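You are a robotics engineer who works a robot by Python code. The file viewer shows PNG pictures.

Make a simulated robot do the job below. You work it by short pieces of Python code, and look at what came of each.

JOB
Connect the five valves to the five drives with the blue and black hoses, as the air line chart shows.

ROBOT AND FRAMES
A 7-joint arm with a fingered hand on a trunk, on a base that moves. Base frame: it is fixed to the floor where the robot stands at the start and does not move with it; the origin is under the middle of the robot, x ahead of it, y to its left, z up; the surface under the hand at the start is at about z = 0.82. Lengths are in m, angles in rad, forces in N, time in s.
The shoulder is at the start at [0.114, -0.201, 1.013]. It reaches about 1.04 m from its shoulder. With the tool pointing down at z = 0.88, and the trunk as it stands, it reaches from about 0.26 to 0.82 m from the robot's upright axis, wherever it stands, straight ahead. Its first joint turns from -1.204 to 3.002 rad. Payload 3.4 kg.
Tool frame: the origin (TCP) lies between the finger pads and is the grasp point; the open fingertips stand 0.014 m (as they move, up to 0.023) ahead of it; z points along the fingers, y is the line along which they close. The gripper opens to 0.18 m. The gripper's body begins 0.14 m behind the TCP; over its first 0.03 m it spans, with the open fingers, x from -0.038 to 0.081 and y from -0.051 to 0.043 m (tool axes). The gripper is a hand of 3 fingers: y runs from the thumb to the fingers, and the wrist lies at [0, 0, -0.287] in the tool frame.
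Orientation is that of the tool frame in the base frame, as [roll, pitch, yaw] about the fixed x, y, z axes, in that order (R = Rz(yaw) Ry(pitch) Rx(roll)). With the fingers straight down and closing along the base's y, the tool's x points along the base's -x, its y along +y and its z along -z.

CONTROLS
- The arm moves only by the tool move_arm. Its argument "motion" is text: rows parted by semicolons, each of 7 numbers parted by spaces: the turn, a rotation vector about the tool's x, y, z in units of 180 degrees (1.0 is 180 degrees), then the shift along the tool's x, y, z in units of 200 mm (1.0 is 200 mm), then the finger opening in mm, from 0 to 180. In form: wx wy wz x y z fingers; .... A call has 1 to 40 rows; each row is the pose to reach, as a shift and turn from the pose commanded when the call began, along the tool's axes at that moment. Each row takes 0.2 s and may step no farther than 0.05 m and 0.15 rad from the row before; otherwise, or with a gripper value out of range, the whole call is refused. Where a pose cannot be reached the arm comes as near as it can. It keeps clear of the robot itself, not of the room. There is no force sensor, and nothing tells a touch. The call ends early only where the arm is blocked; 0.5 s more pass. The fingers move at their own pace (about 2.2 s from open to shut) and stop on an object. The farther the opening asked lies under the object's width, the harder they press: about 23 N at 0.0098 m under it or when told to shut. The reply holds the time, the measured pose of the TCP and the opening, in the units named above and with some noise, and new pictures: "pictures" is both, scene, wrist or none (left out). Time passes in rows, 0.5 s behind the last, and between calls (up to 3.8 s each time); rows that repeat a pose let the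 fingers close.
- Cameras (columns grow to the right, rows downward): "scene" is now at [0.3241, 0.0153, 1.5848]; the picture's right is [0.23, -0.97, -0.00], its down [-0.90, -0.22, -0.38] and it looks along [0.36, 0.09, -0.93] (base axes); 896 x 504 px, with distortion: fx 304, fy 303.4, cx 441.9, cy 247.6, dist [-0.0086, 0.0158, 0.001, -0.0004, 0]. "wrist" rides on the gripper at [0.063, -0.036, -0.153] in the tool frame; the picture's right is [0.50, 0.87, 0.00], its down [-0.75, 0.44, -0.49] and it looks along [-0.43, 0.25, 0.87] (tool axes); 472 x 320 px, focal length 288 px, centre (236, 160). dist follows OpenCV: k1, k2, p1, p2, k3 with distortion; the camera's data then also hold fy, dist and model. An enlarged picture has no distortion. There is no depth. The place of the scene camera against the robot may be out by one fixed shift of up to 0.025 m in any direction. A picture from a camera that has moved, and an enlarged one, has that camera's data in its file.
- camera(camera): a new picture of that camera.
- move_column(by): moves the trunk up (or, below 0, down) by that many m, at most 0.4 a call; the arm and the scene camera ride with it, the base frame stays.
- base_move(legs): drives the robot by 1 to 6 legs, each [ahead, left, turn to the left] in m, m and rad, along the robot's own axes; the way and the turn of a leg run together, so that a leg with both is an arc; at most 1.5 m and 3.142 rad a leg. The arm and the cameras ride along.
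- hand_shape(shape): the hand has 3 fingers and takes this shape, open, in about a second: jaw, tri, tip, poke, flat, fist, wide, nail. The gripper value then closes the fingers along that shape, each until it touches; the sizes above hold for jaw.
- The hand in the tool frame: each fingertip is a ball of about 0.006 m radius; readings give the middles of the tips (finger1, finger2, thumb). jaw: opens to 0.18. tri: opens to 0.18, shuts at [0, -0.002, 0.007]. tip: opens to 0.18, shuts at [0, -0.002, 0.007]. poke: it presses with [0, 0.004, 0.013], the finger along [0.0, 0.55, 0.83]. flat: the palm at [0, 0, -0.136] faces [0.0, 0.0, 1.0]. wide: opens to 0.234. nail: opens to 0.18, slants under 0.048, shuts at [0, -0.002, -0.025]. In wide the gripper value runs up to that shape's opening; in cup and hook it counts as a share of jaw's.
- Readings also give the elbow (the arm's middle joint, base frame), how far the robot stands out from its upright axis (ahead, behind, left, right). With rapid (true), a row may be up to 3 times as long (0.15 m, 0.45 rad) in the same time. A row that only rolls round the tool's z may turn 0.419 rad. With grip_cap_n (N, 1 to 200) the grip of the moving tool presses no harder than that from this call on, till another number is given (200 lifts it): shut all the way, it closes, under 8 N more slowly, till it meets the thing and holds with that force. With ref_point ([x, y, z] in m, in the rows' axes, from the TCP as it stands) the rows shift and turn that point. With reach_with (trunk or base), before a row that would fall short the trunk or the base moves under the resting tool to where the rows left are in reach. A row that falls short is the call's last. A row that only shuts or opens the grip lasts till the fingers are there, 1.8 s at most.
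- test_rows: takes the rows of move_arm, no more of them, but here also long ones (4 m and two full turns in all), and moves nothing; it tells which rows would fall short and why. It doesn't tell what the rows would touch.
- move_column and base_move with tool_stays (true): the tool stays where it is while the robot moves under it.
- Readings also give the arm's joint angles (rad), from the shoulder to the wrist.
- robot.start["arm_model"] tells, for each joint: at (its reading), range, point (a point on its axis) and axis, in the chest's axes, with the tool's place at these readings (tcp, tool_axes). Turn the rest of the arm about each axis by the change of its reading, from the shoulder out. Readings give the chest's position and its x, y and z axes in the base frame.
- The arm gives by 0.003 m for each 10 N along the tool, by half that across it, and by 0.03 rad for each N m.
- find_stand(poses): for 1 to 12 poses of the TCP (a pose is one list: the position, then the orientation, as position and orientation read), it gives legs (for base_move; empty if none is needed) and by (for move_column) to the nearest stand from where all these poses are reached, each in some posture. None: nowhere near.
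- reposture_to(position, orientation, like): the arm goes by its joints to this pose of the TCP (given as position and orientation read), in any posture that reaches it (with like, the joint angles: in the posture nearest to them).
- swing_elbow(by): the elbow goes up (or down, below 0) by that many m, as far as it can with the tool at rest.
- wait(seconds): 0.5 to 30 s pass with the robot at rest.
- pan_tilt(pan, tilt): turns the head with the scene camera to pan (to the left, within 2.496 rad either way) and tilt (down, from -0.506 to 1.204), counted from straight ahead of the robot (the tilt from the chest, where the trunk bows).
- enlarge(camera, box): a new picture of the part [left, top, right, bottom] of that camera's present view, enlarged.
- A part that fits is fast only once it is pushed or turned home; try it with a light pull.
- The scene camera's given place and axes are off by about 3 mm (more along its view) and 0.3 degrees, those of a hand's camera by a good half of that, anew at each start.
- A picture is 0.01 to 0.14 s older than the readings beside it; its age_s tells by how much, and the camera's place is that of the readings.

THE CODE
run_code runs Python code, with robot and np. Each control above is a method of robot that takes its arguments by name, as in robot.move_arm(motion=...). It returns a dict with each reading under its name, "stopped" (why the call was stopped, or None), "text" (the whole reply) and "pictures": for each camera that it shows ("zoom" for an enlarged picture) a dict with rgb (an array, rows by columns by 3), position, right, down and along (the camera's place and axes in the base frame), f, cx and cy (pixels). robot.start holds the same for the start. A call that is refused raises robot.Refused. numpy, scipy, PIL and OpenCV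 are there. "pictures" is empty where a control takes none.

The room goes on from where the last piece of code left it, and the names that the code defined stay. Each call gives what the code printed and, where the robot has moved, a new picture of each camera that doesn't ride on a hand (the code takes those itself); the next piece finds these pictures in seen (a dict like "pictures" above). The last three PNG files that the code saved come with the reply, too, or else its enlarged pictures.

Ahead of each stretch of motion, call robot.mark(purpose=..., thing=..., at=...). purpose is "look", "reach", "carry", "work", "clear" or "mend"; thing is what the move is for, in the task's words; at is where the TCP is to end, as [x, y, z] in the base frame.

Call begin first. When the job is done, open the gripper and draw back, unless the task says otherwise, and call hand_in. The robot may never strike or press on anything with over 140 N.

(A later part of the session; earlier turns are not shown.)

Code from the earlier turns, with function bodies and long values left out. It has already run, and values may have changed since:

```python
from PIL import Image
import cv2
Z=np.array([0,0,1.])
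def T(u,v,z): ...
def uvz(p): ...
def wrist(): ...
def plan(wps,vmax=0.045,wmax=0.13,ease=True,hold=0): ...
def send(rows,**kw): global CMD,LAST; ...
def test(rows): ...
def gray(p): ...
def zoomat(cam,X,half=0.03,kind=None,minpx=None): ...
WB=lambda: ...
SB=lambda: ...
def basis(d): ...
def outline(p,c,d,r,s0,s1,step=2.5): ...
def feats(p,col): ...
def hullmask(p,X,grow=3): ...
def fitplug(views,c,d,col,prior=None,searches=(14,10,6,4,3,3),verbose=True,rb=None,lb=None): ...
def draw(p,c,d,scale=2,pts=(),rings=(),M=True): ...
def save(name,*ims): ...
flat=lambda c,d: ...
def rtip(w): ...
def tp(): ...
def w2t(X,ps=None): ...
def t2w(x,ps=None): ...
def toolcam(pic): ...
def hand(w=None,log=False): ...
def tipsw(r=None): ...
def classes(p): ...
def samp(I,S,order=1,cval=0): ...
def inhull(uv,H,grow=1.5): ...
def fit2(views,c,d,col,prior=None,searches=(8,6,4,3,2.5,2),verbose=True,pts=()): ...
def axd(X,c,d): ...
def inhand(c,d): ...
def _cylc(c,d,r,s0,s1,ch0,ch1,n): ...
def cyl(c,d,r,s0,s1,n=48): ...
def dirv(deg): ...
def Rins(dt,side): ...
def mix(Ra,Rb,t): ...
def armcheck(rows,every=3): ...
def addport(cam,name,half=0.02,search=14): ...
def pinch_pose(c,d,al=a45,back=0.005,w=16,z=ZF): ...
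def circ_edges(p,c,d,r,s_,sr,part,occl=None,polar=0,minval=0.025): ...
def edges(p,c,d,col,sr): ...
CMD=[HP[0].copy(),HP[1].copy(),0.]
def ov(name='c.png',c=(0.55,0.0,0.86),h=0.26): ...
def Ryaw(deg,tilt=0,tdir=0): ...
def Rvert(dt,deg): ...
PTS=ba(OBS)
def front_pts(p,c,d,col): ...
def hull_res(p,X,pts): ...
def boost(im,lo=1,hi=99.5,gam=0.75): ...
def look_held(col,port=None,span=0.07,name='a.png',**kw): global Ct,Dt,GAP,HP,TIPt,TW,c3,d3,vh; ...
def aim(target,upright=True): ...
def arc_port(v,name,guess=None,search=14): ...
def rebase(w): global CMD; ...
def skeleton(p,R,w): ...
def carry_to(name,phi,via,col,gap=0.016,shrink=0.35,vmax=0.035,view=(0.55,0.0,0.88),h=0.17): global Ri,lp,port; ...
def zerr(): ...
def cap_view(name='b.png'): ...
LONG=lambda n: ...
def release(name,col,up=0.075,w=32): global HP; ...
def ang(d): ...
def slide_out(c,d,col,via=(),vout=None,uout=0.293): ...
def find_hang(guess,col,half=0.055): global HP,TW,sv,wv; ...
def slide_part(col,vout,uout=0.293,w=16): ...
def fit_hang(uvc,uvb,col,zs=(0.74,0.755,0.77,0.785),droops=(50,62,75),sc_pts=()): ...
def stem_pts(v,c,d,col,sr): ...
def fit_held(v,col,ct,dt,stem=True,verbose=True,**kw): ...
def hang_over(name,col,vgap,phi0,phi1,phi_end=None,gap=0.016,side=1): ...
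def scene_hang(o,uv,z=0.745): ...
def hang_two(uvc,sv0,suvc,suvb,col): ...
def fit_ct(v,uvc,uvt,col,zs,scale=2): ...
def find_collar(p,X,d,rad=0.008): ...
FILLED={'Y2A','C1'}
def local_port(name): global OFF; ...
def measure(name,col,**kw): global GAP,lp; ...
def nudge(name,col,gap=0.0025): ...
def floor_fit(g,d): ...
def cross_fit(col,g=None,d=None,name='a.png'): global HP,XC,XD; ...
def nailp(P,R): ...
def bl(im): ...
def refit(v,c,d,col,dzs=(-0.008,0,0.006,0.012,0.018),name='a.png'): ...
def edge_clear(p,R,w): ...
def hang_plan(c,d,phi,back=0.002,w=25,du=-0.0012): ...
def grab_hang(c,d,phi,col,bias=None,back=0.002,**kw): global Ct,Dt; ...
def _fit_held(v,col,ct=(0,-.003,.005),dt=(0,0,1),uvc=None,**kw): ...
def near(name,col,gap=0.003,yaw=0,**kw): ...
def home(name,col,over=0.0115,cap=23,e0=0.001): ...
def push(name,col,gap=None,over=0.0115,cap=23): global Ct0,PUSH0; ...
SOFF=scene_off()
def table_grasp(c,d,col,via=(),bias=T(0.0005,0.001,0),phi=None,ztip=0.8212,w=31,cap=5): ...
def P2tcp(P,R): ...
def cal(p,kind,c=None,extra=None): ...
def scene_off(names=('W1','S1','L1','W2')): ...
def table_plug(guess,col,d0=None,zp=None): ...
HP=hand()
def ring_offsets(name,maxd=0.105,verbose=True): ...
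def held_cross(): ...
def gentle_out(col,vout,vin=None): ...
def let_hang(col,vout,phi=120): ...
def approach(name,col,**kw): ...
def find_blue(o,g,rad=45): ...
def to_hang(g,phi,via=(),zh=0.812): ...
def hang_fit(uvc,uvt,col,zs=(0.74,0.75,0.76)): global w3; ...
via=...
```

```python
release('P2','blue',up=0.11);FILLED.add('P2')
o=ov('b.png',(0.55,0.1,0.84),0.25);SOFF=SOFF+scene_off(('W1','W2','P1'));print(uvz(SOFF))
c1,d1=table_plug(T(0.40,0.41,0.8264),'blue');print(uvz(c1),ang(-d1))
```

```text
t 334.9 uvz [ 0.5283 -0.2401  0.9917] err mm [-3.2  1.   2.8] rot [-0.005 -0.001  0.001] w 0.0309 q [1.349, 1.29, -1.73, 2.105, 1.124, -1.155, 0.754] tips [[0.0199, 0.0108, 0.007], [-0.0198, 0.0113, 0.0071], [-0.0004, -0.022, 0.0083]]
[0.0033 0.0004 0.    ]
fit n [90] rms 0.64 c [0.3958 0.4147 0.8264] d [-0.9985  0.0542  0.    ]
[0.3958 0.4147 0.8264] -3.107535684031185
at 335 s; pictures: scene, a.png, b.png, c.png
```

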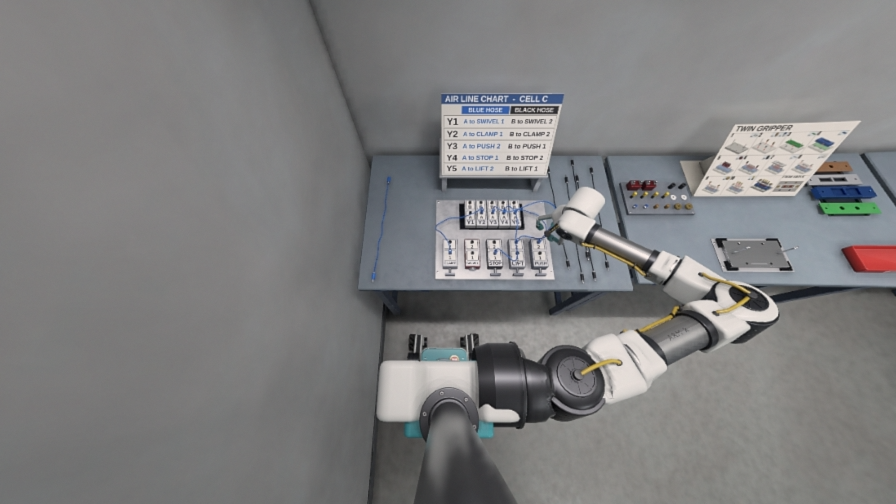

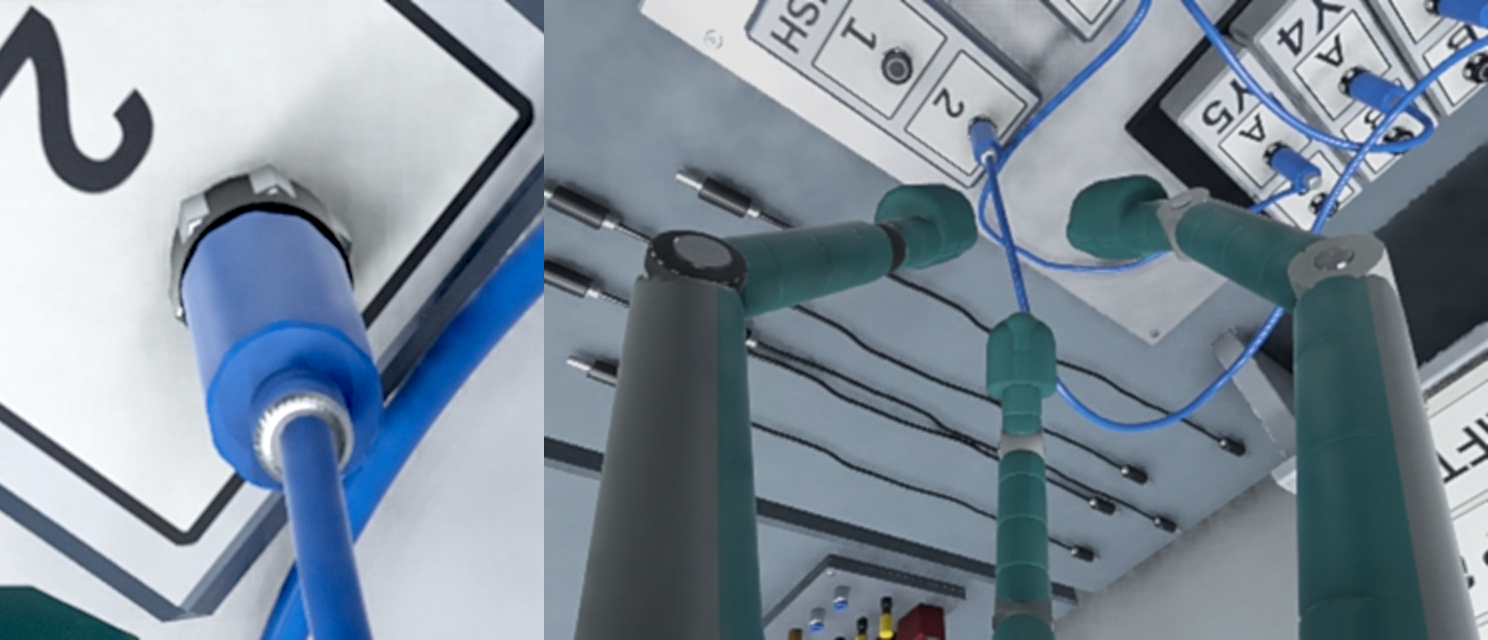

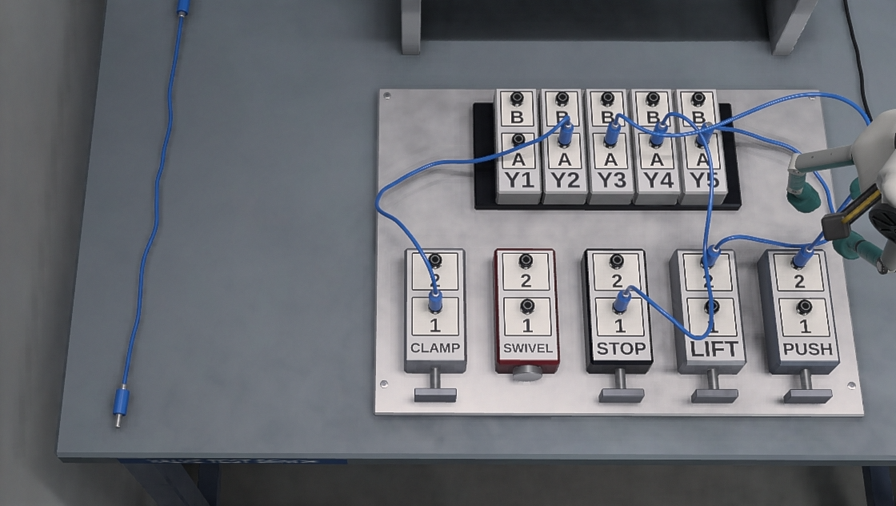

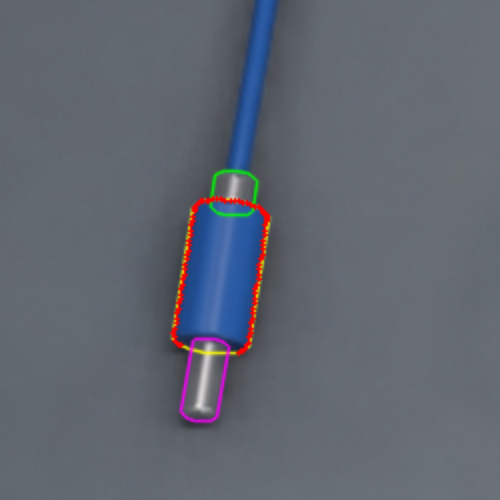

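```python
def table_grasp(c,d,col,via=(),bias=T(-0.001,0.0005,0),phi=None,ztip=0.8235,w=29,cap=5):
    phi=(ang(-d)+90) if phi is None else phi;R=Ryaw(phi);p=np.array([c[0],c[1],ztip])-R@np.array([0,-0.0035,0.007])-bias
    robot.mark(purpose='reach',thing=col+' hose',at=[float(x) for x in p])
    rows=plan(list(via)+[(p+0.045*Z,R,w),(p+0.003*Z,R,w)],vmax=0.042)+[(p,R,w),(p,R,0),(p+0.001*Z,R,0)]
    if 'every row' not in test(rows): armcheck(rows);return
    r=send(rows,grip_cap_n=cap);tp();print('   plug',np.round(uvz(c)*1e3,1));h=zoomat('wrist',tipsw().mean(0),0.035);save('a.png',cv2.resize(boost(h['rgb']),None,fx=2,fy=2,interpolation=cv2.INTER_CUBIC));return r
r=table_grasp(c1,d1,'blue',via=[(T(0.47,-0.08,1.02),Ryaw(35,5),29),(T(0.41,0.27,0.98),Ryaw(78,2),29)])
```

```text
23 rows: every row is in reach
fingertips at the last pose, as now bent (base frame): [[0.321, 0.472, 0.824], [0.361, 0.476, 0.824], [0.344, 0.441, 0.823]]
t 340.7 uvz [0.3958 0.418  0.8339] err mm [-1.3  0.2  2.4] rot [-0.005  0.003  0.005] w 0.0201 q [1.14, -0.298, -1.941, 1.292, 1.223, -1.253, 0.211] tips [[0.0125, 0.0068, 0.0071], [-0.0118, 0.0068, 0.0067], [0.0, -0.0159, 0.0064]]
   tips uvz [[383.5, 425.1, 827.0], [407.7, 424.0, 827.3], [394.9, 401.9, 827.7]]
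   plug [395.8 414.7 826.4]
at 341 s; pictures: scene, a.png
```

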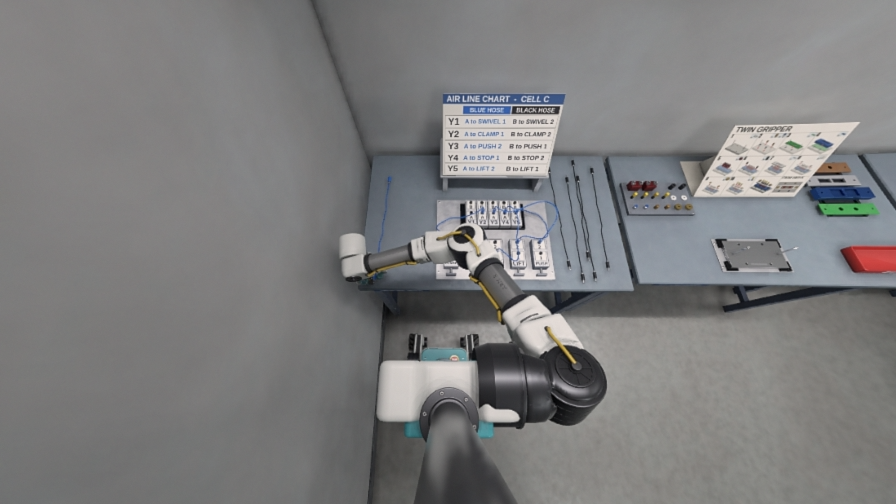

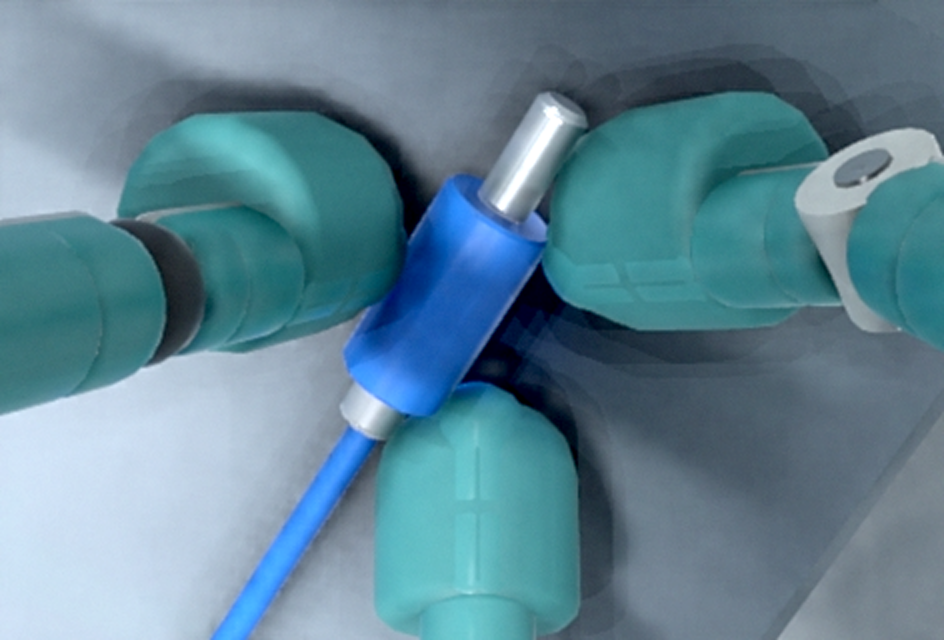

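```python
def gentle_out(col,vout,vin=None):
    p,R=CMD[0].copy(),CMD[1];vin=vout if vin is None else vin
    R1=Ryaw(90,0);R3=Ryaw(90,-27);P3=T(0.2995,vout,0.770)
    robot.mark(purpose='carry',thing=col+' hose end over the bench edge',at=[float(x) for x in P2tcp(P3,R3)])
    pa=p*0.9+0.1*P2tcp(T(0.354,vin,0.829),R1);pa[2]=0.835
    rows=[(p+0.0015*Z,R,0),(p+0.002*Z,R,0)]+plan([(pa,R,0),(P2tcp(T(0.354,vin,0.829),R1),R1,0)],vmax=0.025)
    if 'every row' not in test(rows): return
    send(rows)
    if not held_cross(): return
    rows=plan([(P2tcp(T(0.317,vout,0.822),Ryaw(90,-7)),Ryaw(90,-7),0),(P2tcp(T(0.303,vout,0.796),Ryaw(90,-18)),Ryaw(90,-18),0),(P2tcp(P3,R3),R3,0)],vmax=0.016)
    print([round(edge_clear(x[0],x[1],14)*1e3) for x in rows])
    if 'every row' not in test(rows): return
    send(rows);held_cross();h=zoomat('wrist',tipsw().mean(0),0.045);save('a.png',cv2.resize(boost(h['rgb']),None,fx=2,fy=2,interpolation=cv2.INTER_CUBIC));ov('b.png',(0.6,vout,0.82),0.3);return True
gentle_out('blue',0.402,0.408)
```

```text
6 rows: every row is in reach
fingertips at the last pose, as now bent (base frame): [[0.286, 0.457, 0.829], [0.311, 0.46, 0.83], [0.302, 0.435, 0.829]]
t 342.5 uvz [0.3529 0.4116 0.8358] err mm [-1.1 -0.  -0.2] rot [-0.004  0.001 -0.   ] w 0.0176 q [1.147, -0.271, -1.974, 1.447, 1.18, -1.265, 0.297] tips [[0.0081, 0.0066, 0.005], [-0.0083, 0.0063, 0.0063], [0.0, -0.0145, 0.0067]]
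   pinch gap 21.0
[2, 1, 7, 12, 13, 16, 19, 20]
8 rows: every row is in reach
fingertips at the last pose, as now bent (base frame): [[0.238, 0.444, 0.768], [0.253, 0.446, 0.774], [0.249, 0.424, 0.77]]
t 345.6 uvz [0.2934 0.4074 0.7757] err mm [-3.1  1.5 -0.5] rot [-0.005  0.003 -0.003] w 0.0156 q [0.784, -0.312, -2.185, 1.449, 0.442, -1.529, 0.63] tips [[0.0069, 0.0065, 0.0044], [-0.0083, 0.0057, 0.0064], [0.0002, -0.0145, 0.0071]]
   pinch gap 20.6
at 346 s; pictures: scene, a.png, b.png
```

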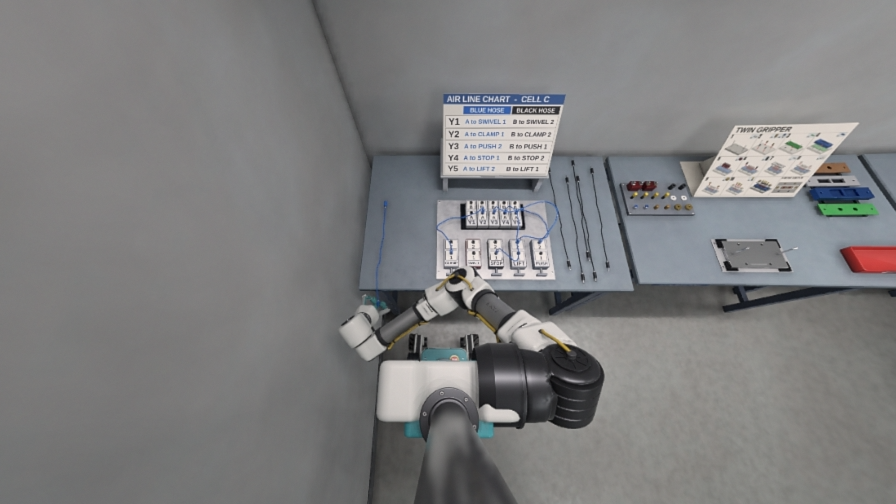

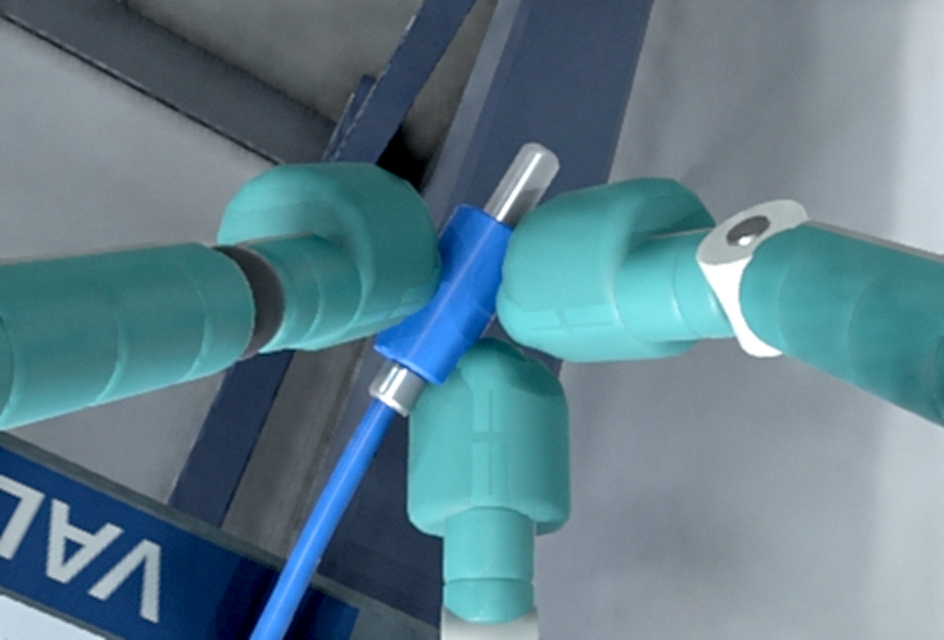

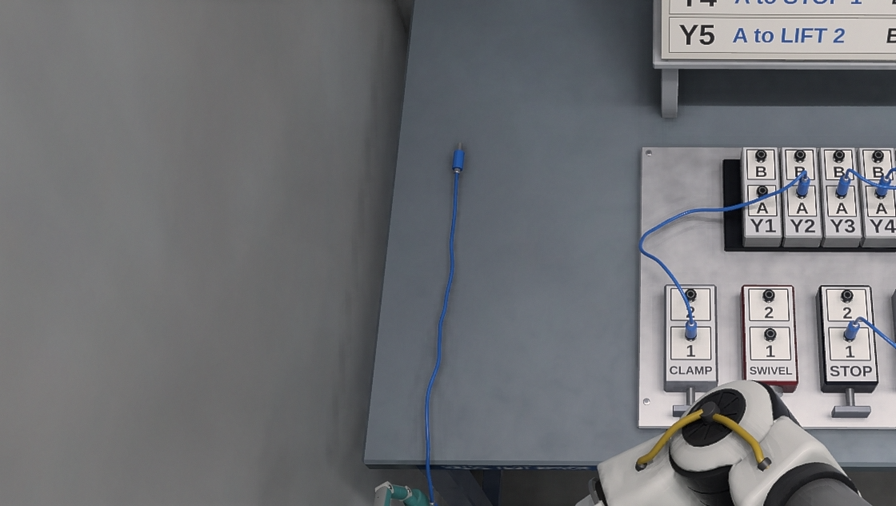

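```python
def let_hang(col,vout,phi=120):
    p,R=CMD[0].copy(),CMD[1];R4=Ryaw(phi,-2);p4=T(0.307,vout-0.004,0.790)
    robot.mark(purpose='reach',thing=col+' hose, end-on',at=[float(x) for x in T(0.308,vout,0.768)])
    rows=[(p,R,38),(p,R,38)]+plan([(p4,R4,36)],vmax=0.02)
    if 'every row' in test(rows): send(rows)
    find_hang(T(0.308,vout-0.003,0.758),col,half=0.035)
let_hang('blue',0.402)
```

```text
9 rows: every row is in reach
fingertips at the last pose, as now bent (base frame): [[0.247, 0.433, 0.784], [0.258, 0.442, 0.784], [0.264, 0.421, 0.783]]
t 349.6 uvz [0.3043 0.398  0.7918] err mm [-2.6 -0.3  1.8] rot [-0.005  0.001  0.002] w 0.0365 q [0.916, -0.216, -1.944, 1.482, 0.904, -1.367, -0.187] tips [[0.0204, 0.0119, 0.0066], [-0.0205, 0.012, 0.0073], [0.0001, -0.0242, 0.007]]
at 350 s; pictures: scene, a.png
```

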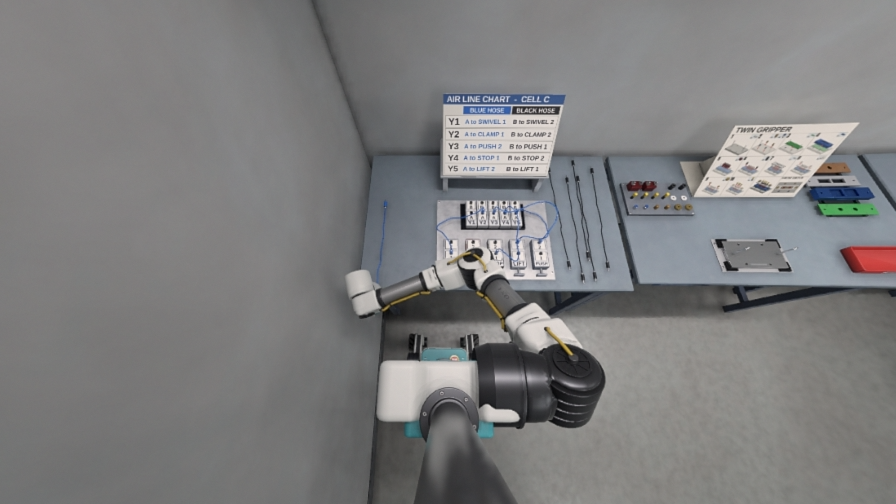

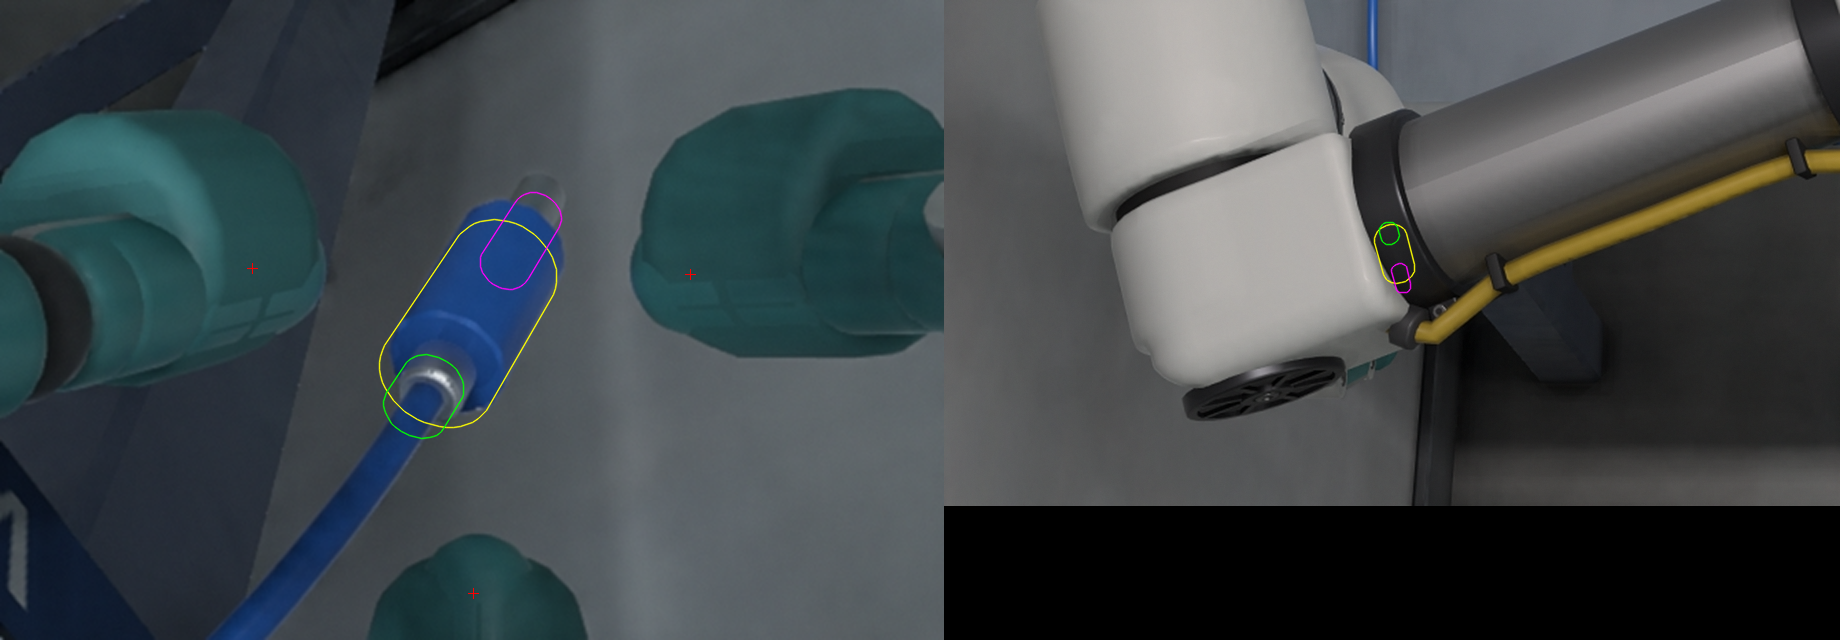

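```python
cc,dd=hang_fit((426,397),(538,196),'blue',zs=(0.748,0.755,0.762));Image.open('a.png').save('c.png')
if fit2.score>150 and 0.745<cc[2]<0.765: r=grab_hang(cc,dd,120,'blue',back=0.0025)
```

```text
192 [0.3068 0.3989 0.7547] [-0.3428 -0.0258 -0.9391]
192 [0.3069 0.399  0.7544] [-0.3433 -0.0264 -0.9389]
189 [0.3069 0.3989 0.7545] [-0.3431 -0.0263 -0.9389]
284 [0.3067 0.3987 0.7553] [-0.3438 -0.0265 -0.9387]
284 [0.3066 0.3987 0.7553] [-0.3436 -0.0264 -0.9388]
285 [0.3066 0.3987 0.7553] [-0.3434 -0.0262 -0.9388]
289 [0.3066 0.3987 0.7554] [-0.3429 -0.0261 -0.939 ]
droop 70 tilt 0.0 theta 20
bias [-2.1 -0.7  0.5]
clear [5, 2]
5 rows: every row is in reach
fingertips at the last pose, as now bent (base frame): [[0.232, 0.43, 0.757], [0.266, 0.455, 0.757], [0.27, 0.414, 0.757]]
t 352.0 uvz [0.3073 0.4001 0.7635] err mm [-0.8  0.7 -0.8] rot [-0.005 -0.001  0.002] w 0.013 q [0.883, -0.232, -1.951, 1.386, 0.923, -1.312, -0.25] tips [[0.0084, 0.0049, 0.0062], [-0.0081, 0.0051, 0.0059], [0.0, -0.0112, 0.0063]]
  front 29 stem 26 score 153 tip before stem [ 4.9  0.6 30.6]
  tool c [ 0.7 -1.1  5.5] d [0.162  0.0605 0.9849] theta 10.0 tip [ 4.8  0.4 30.1] dist to fingers [ 9.5 10.8 10.2] axial [ 2.3 -0.6  0.1]
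at 352 s; pictures: scene, c.png, a.png
```

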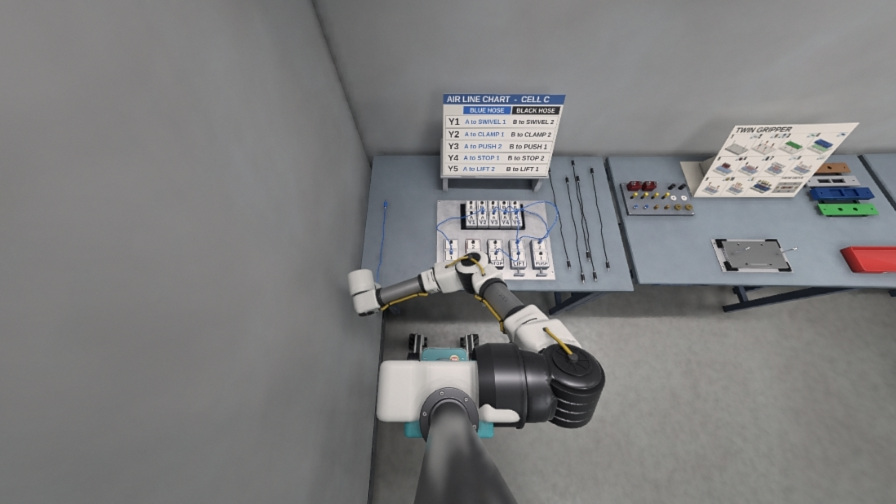

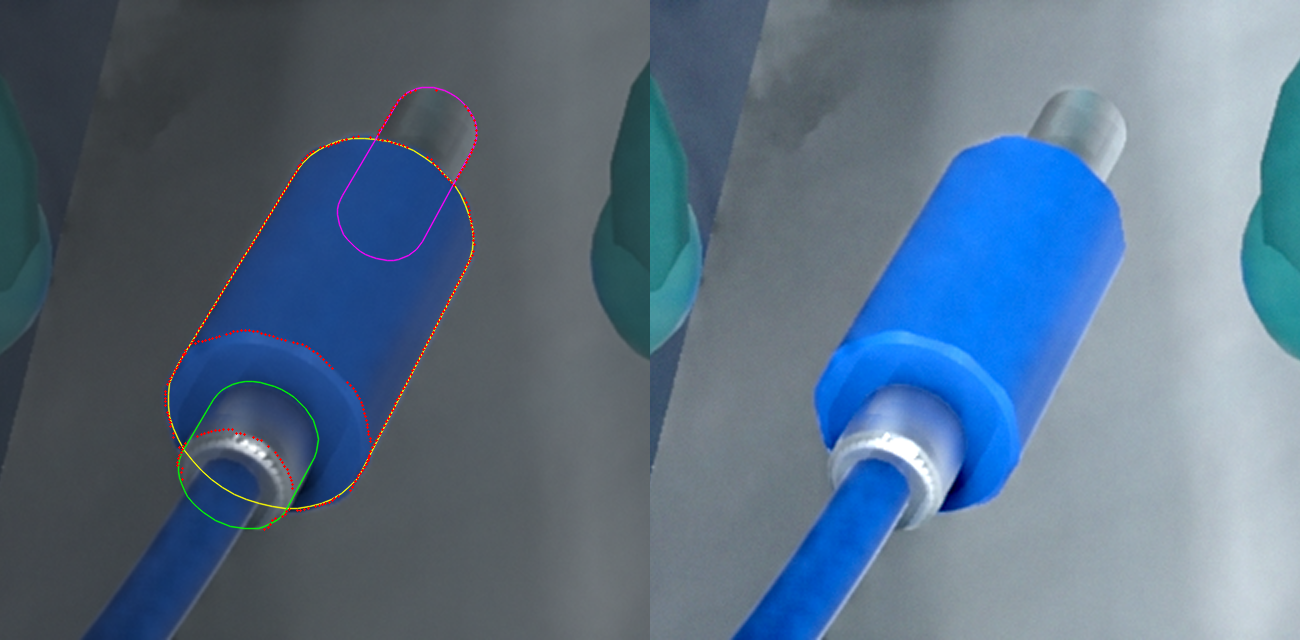

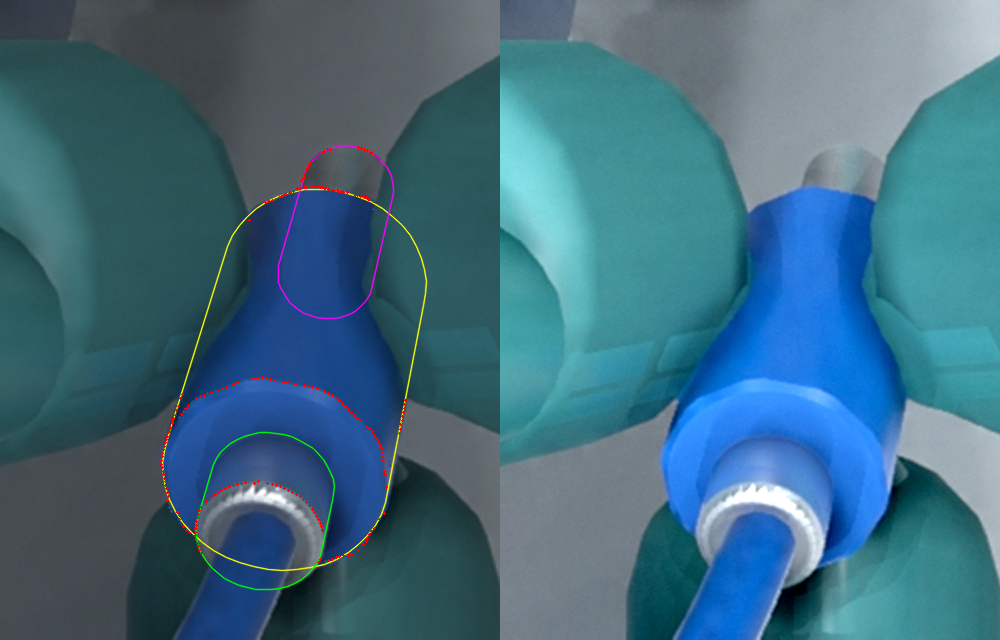

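```python
r=hang_over('Y1A','blue',0.085,120,-60,gap=0.02)
w=wrist();save('c.png',cv2.resize(boost(w['rgb']),None,fx=2,fy=2,interpolation=cv2.INTER_CUBIC))
```

```text
41 rows: every row is in reach
fingertips at the last pose, as now bent (base frame): [[0.651, 0.109, 0.933], [0.638, 0.099, 0.935], [0.634, 0.117, 0.934]]
t 362.3 uvz [0.6576 0.0277 0.9305] err mm [-2.4  0.1  1.6] rot [-0.005  0.002 -0.002] w 0.0126 q [1.422, 0.339, -1.827, 1.218, 1.607, -1.318, 1.941] tips [[0.0083, 0.0027, 0.0061], [-0.0077, 0.0036, 0.0058], [0.0005, -0.0132, 0.0071]]
  front 33 stem 24 score 120 tip before stem [ 4.2 -1.  29.6]
  tool c [ 0.8 -3.3  5.1] d [0.1474 0.0967 0.9843] theta 10.2 tip [ 4.5 -0.9 29.7] dist to fingers [ 9.4 10.8 10.1] axial [ 2.6 -0.   0.9]
  tip-port uvz mm [-0.7  1.4 21.1] tilt [ 0.072 -0.032] hand-cmd [-2.9  1.6  0.4]
  rings {'Y1A': [-0.05, -0.45], 'Y1B': [-0.41, -0.67], 'Y3B': [-0.35, -0.15]}
at 370 s; pictures: scene, a.png, b.png, c.png
```

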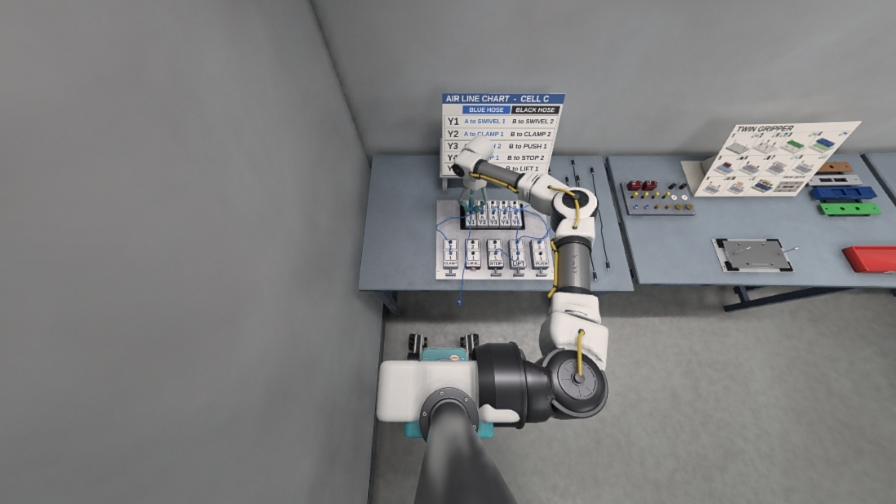

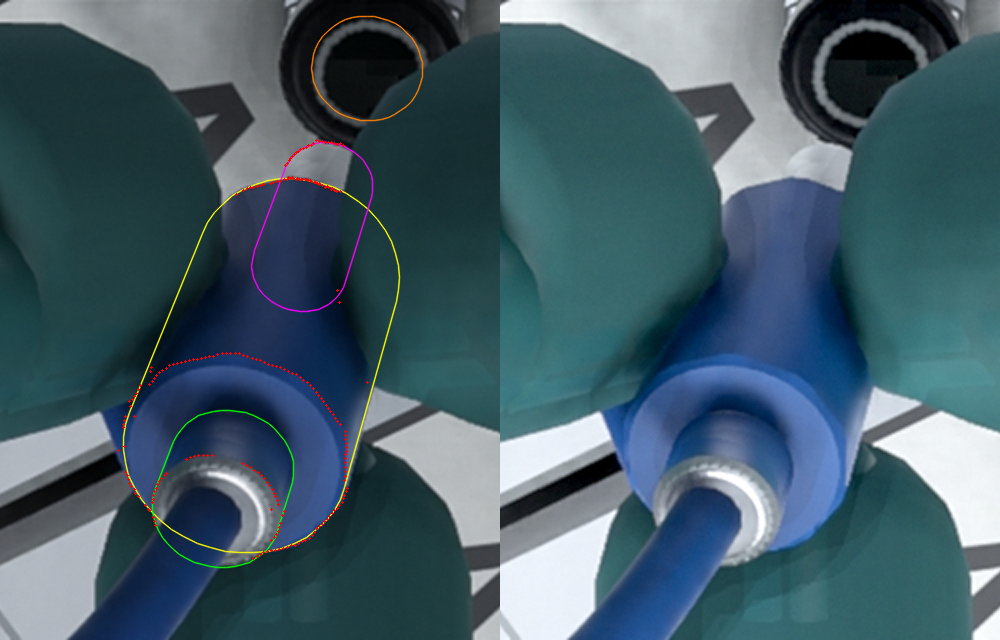

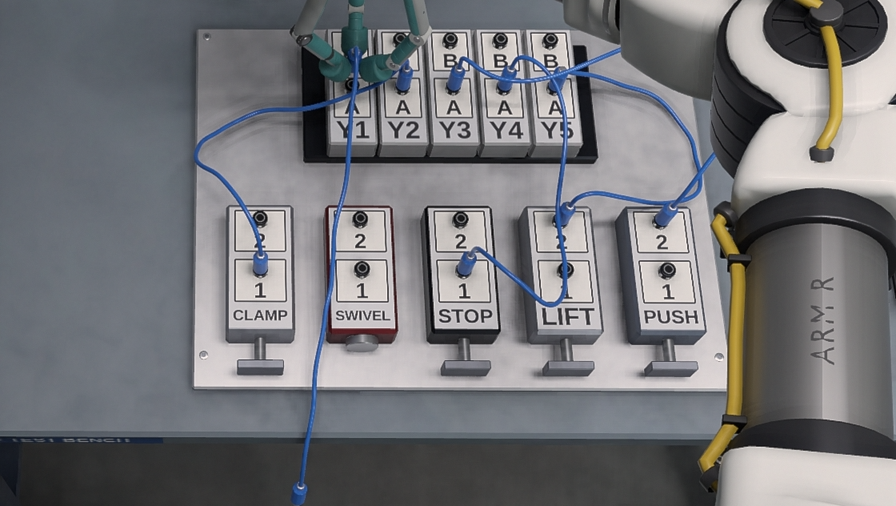

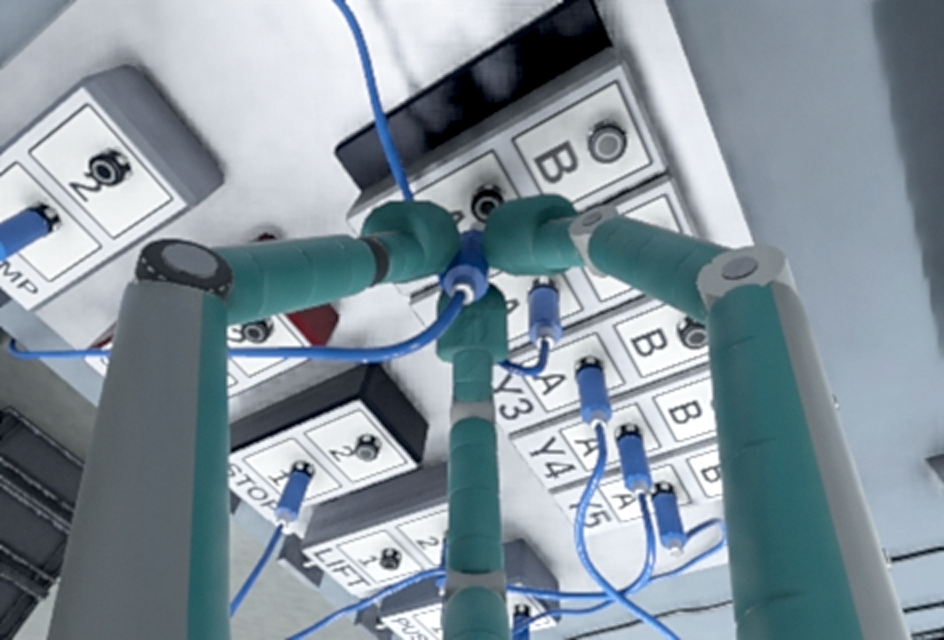

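```python
approach('Y1A','blue')
```

```text
t 374.6 uvz [0.6602 0.0258 0.9118] err mm [-2.7  1.   0.6] rot [-0.006  0.    -0.002] w 0.0127 q [1.374, 0.279, -1.791, 1.038, 1.672, -1.358, 1.805] tips [[0.0079, 0.0042, 0.0063], [-0.0077, 0.0036, 0.0058], [0.0002, -0.012, 0.0057]]
  front 31 stem 35 score 152 tip before stem [ 3.8 -1.  30. ]
  tool c [ 0.7 -2.1  5.2] d [0.1311 0.0473 0.9902] theta 8.0 tip [ 3.9 -0.9 29.9] dist to fingers [ 9.4 10.2  9.9] axial [ 2.5 -0.1  0.1]
  rings {}
  no ring seen
  arc Y1A [ 0.59 -0.26  0.  ] q 50
  gap uvz mm [-0.74 -1.73  3.47] tilt [-0.039  0.034]
t 375.4 uvz [0.6603 0.0272 0.9115] err mm [-3.4  0.6  0.3] rot [-0.005 -0.001 -0.002] w 0.0127 q [1.372, 0.272, -1.791, 1.026, 1.672, -1.358, 1.801] tips [[0.0079, 0.0042, 0.0063], [-0.008, 0.0044, 0.0062], [0.0002, -0.012, 0.0057]]
  front 38 stem 36 score 147 tip before stem [ 3.7 -1.2 30.1]
  tool c [ 0.5 -2.1  5.4] d [0.1348 0.0465 0.9898] theta 8.2 tip [ 3.9 -0.9 30.2] dist to fingers [ 9.5 10.7  9.9] axial [ 2.2 -0.1 -0.2]
  rings {}
  no ring seen
  arc Y1A [ 0.98 -1.04  0.  ] q 45
  gap uvz mm [ 0.09 -0.74  2.06] tilt [-0.034  0.036]
at 375 s; pictures: scene, a.png
```

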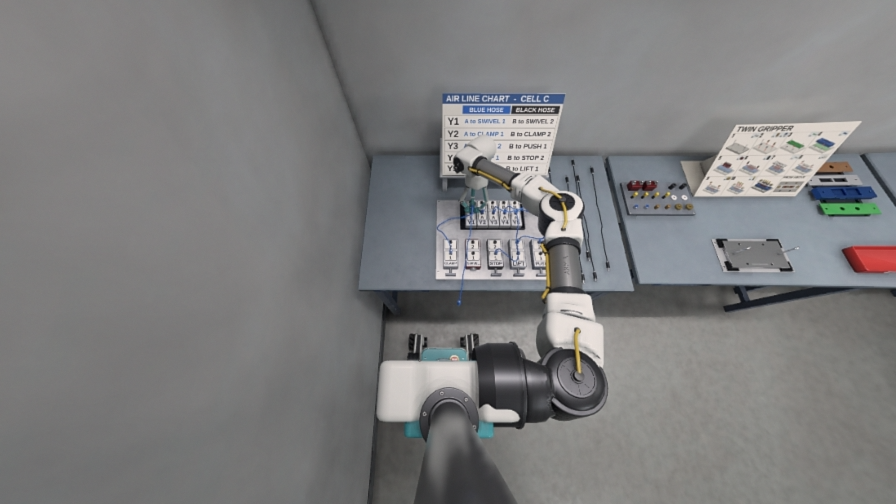

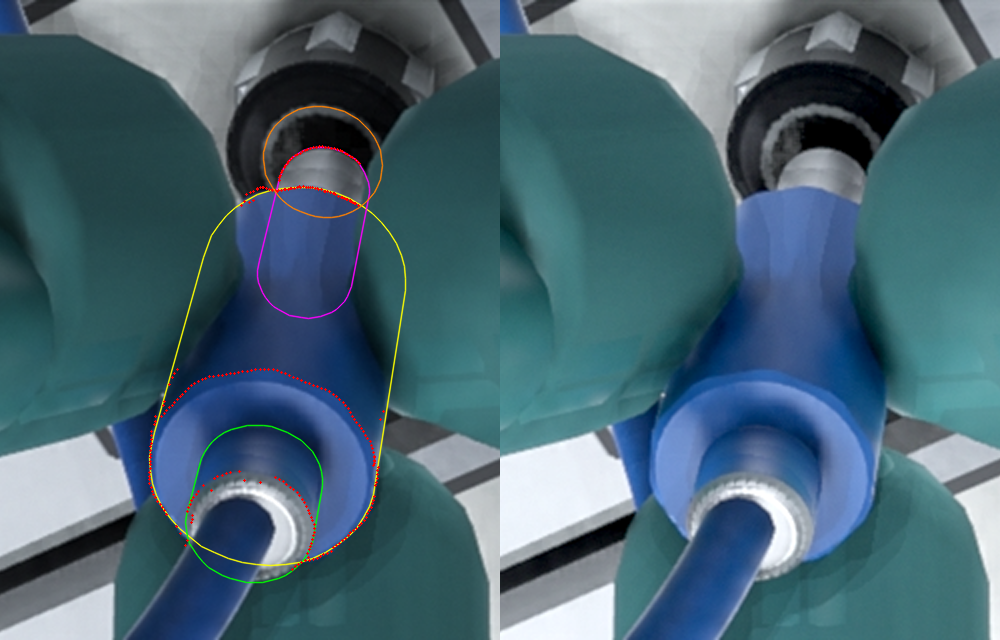

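```python
ok=push('Y1A','blue',over=0.012)
```

```text
t 376.3 uvz [0.6634 0.0273 0.9041] err mm [-0.1  0.5  3. ] rot [-0.007 -0.002 -0.001] w 0.0129 q [1.358, 0.255, -1.787, 0.993, 1.667, -1.354, 1.787] tips [[0.0071, 0.0054, 0.0059], [-0.0085, 0.003, 0.0065], [0.0002, -0.012, 0.0057]]
  blocked by mm 2.5
t 377.4 uvz [0.6625 0.0289 0.8933] err mm [-1.2  2.   9.2] rot [-0.007 -0.006 -0.004] w 0.0142 q [1.335, 0.236, -1.784, 0.951, 1.656, -1.342, 1.768] tips [[-0.0004, 0.008, 0.0043], [-0.0111, -0.0003, 0.0062], [0.0, -0.0097, 0.0051]]
  front 33 stem 38 score 116 tip before stem [ 1.5 -0.3 29.3]
  tool c [-3.7 -1.5  5.3] d [0.2123 0.0281 0.9768] theta 12.4 tip [ 1.6 -0.8 29.7] dist to fingers [10.1  7.5  9. ] axial [ 0.  -0.6  0.4]
  tip-port uvz mm [  0.4   2.1 -16.2] tilt [0.03  0.089] hand-cmd [-0.   2.   7.4]
  push mm 7.8 hand travel past entry 17.2 shift in hand [-4.2  0.6 -0.1]
at 378 s; pictures: scene, a.png, b.png
```

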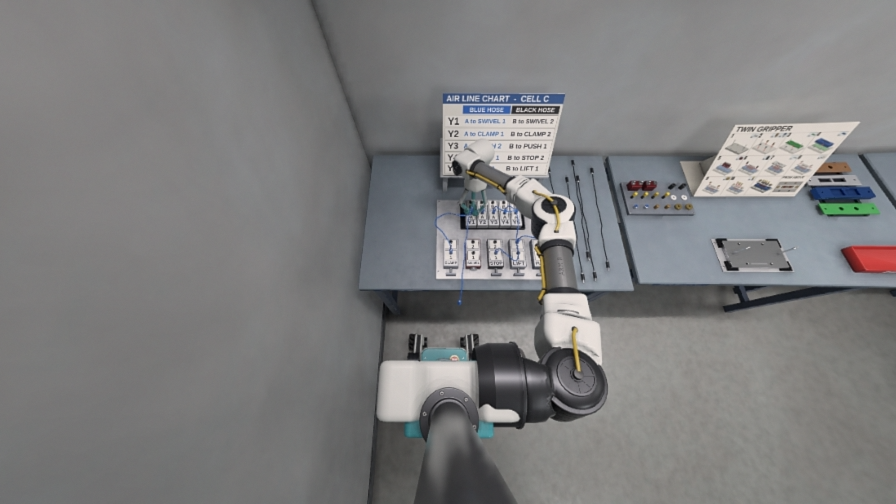

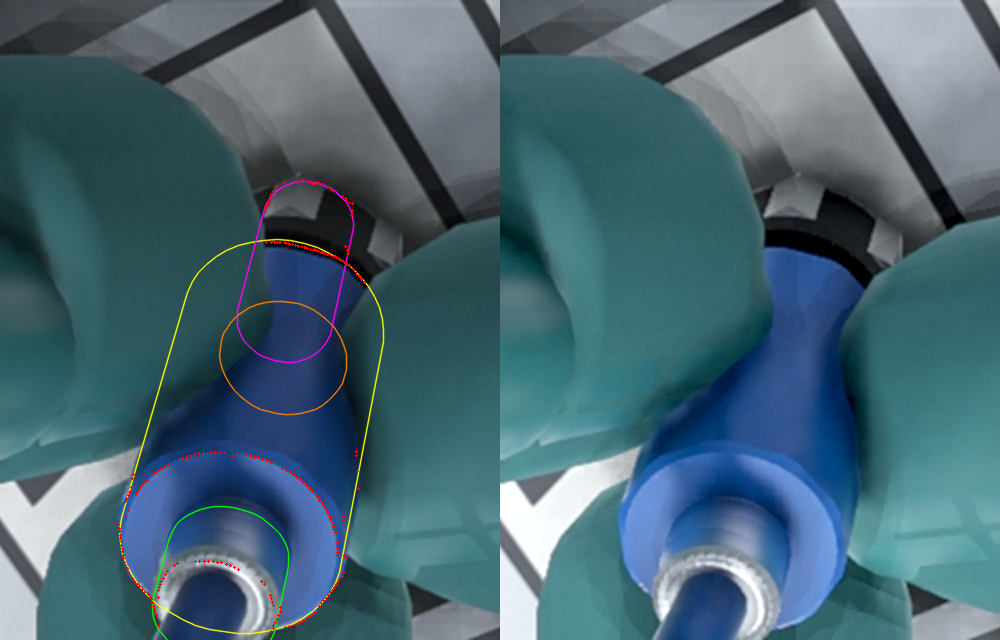

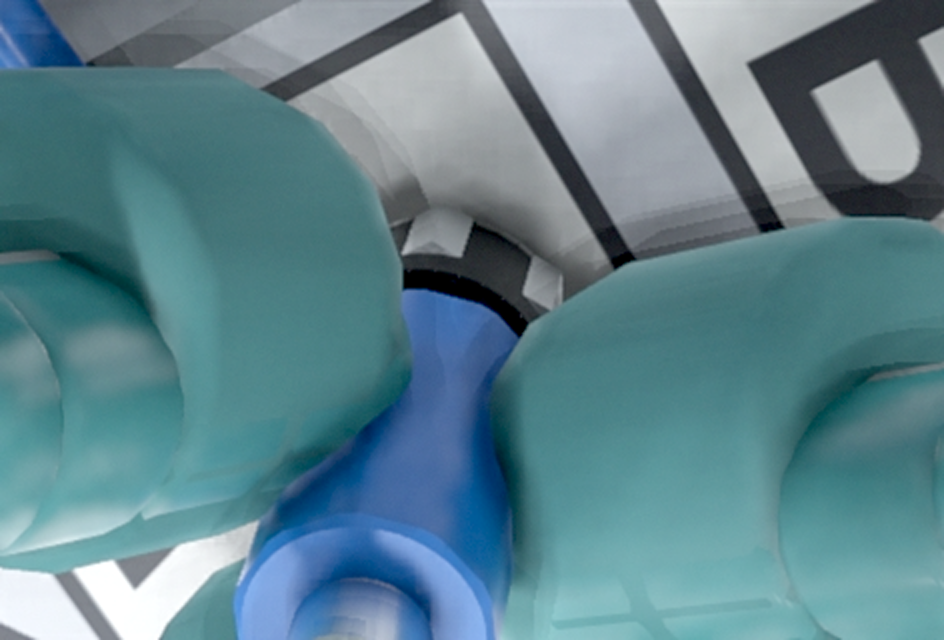

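```python
def release(name,col,up=0.10,w=32):
    p0=CMD[0].copy();R=CMD[1];e=push.e+0.001
    robot.mark(purpose='clear',thing=col+' hose',at=[float(x) for x in p0+up*Z])
    send([(p0+0.6*e*Z,R,0),(p0+(e+0.003)*Z,R,0),(p0+(e+0.001)*Z,R,w),(p0+(e+0.018)*Z,R,w),(p0+0.68*up*Z,R,w),(p0+up*Z,R,w)],grip_cap_n=12)
    FILLED.add(name)
    global HP;HP=hand(log=True);z=zoomat('wrist',PTS[name]+0.012*Z,0.02);save('a.png',cv2.resize(boost(z['rgb'],gam=0.7),None,fx=2,fy=2,interpolation=cv2.INTER_CUBIC)[:,200:744],cv2.resize(wrist()['rgb'],None,fx=2,fy=2,interpolation=cv2.INTER_CUBIC))
release('Y1A','blue');o=ov('b.png',(0.48,0.0,0.84),0.22)
uv=find_blue(o,T(0.31,0.085,0.76),50);print(uv);g2,sv0=scene_hang(o,uv,z=0.745);save('c.png',sv0['rgb'])
```

```text
t 379.3 uvz [0.6618 0.0263 0.9863] err mm [-1.6 -0.7  2.2] rot [-0.005 -0.006 -0.002] w 0.0324 q [1.471, 0.33, -1.761, 1.15, 1.703, -1.44, 1.861] tips [[0.0197, 0.0125, 0.0075], [-0.0196, 0.0106, 0.0068], [0.0003, -0.0225, 0.0067]]
(np.int64(359), np.int64(470))
guess [0.309 0.075 0.745]
at 379 s; pictures: scene, a.png, b.png, c.png
```

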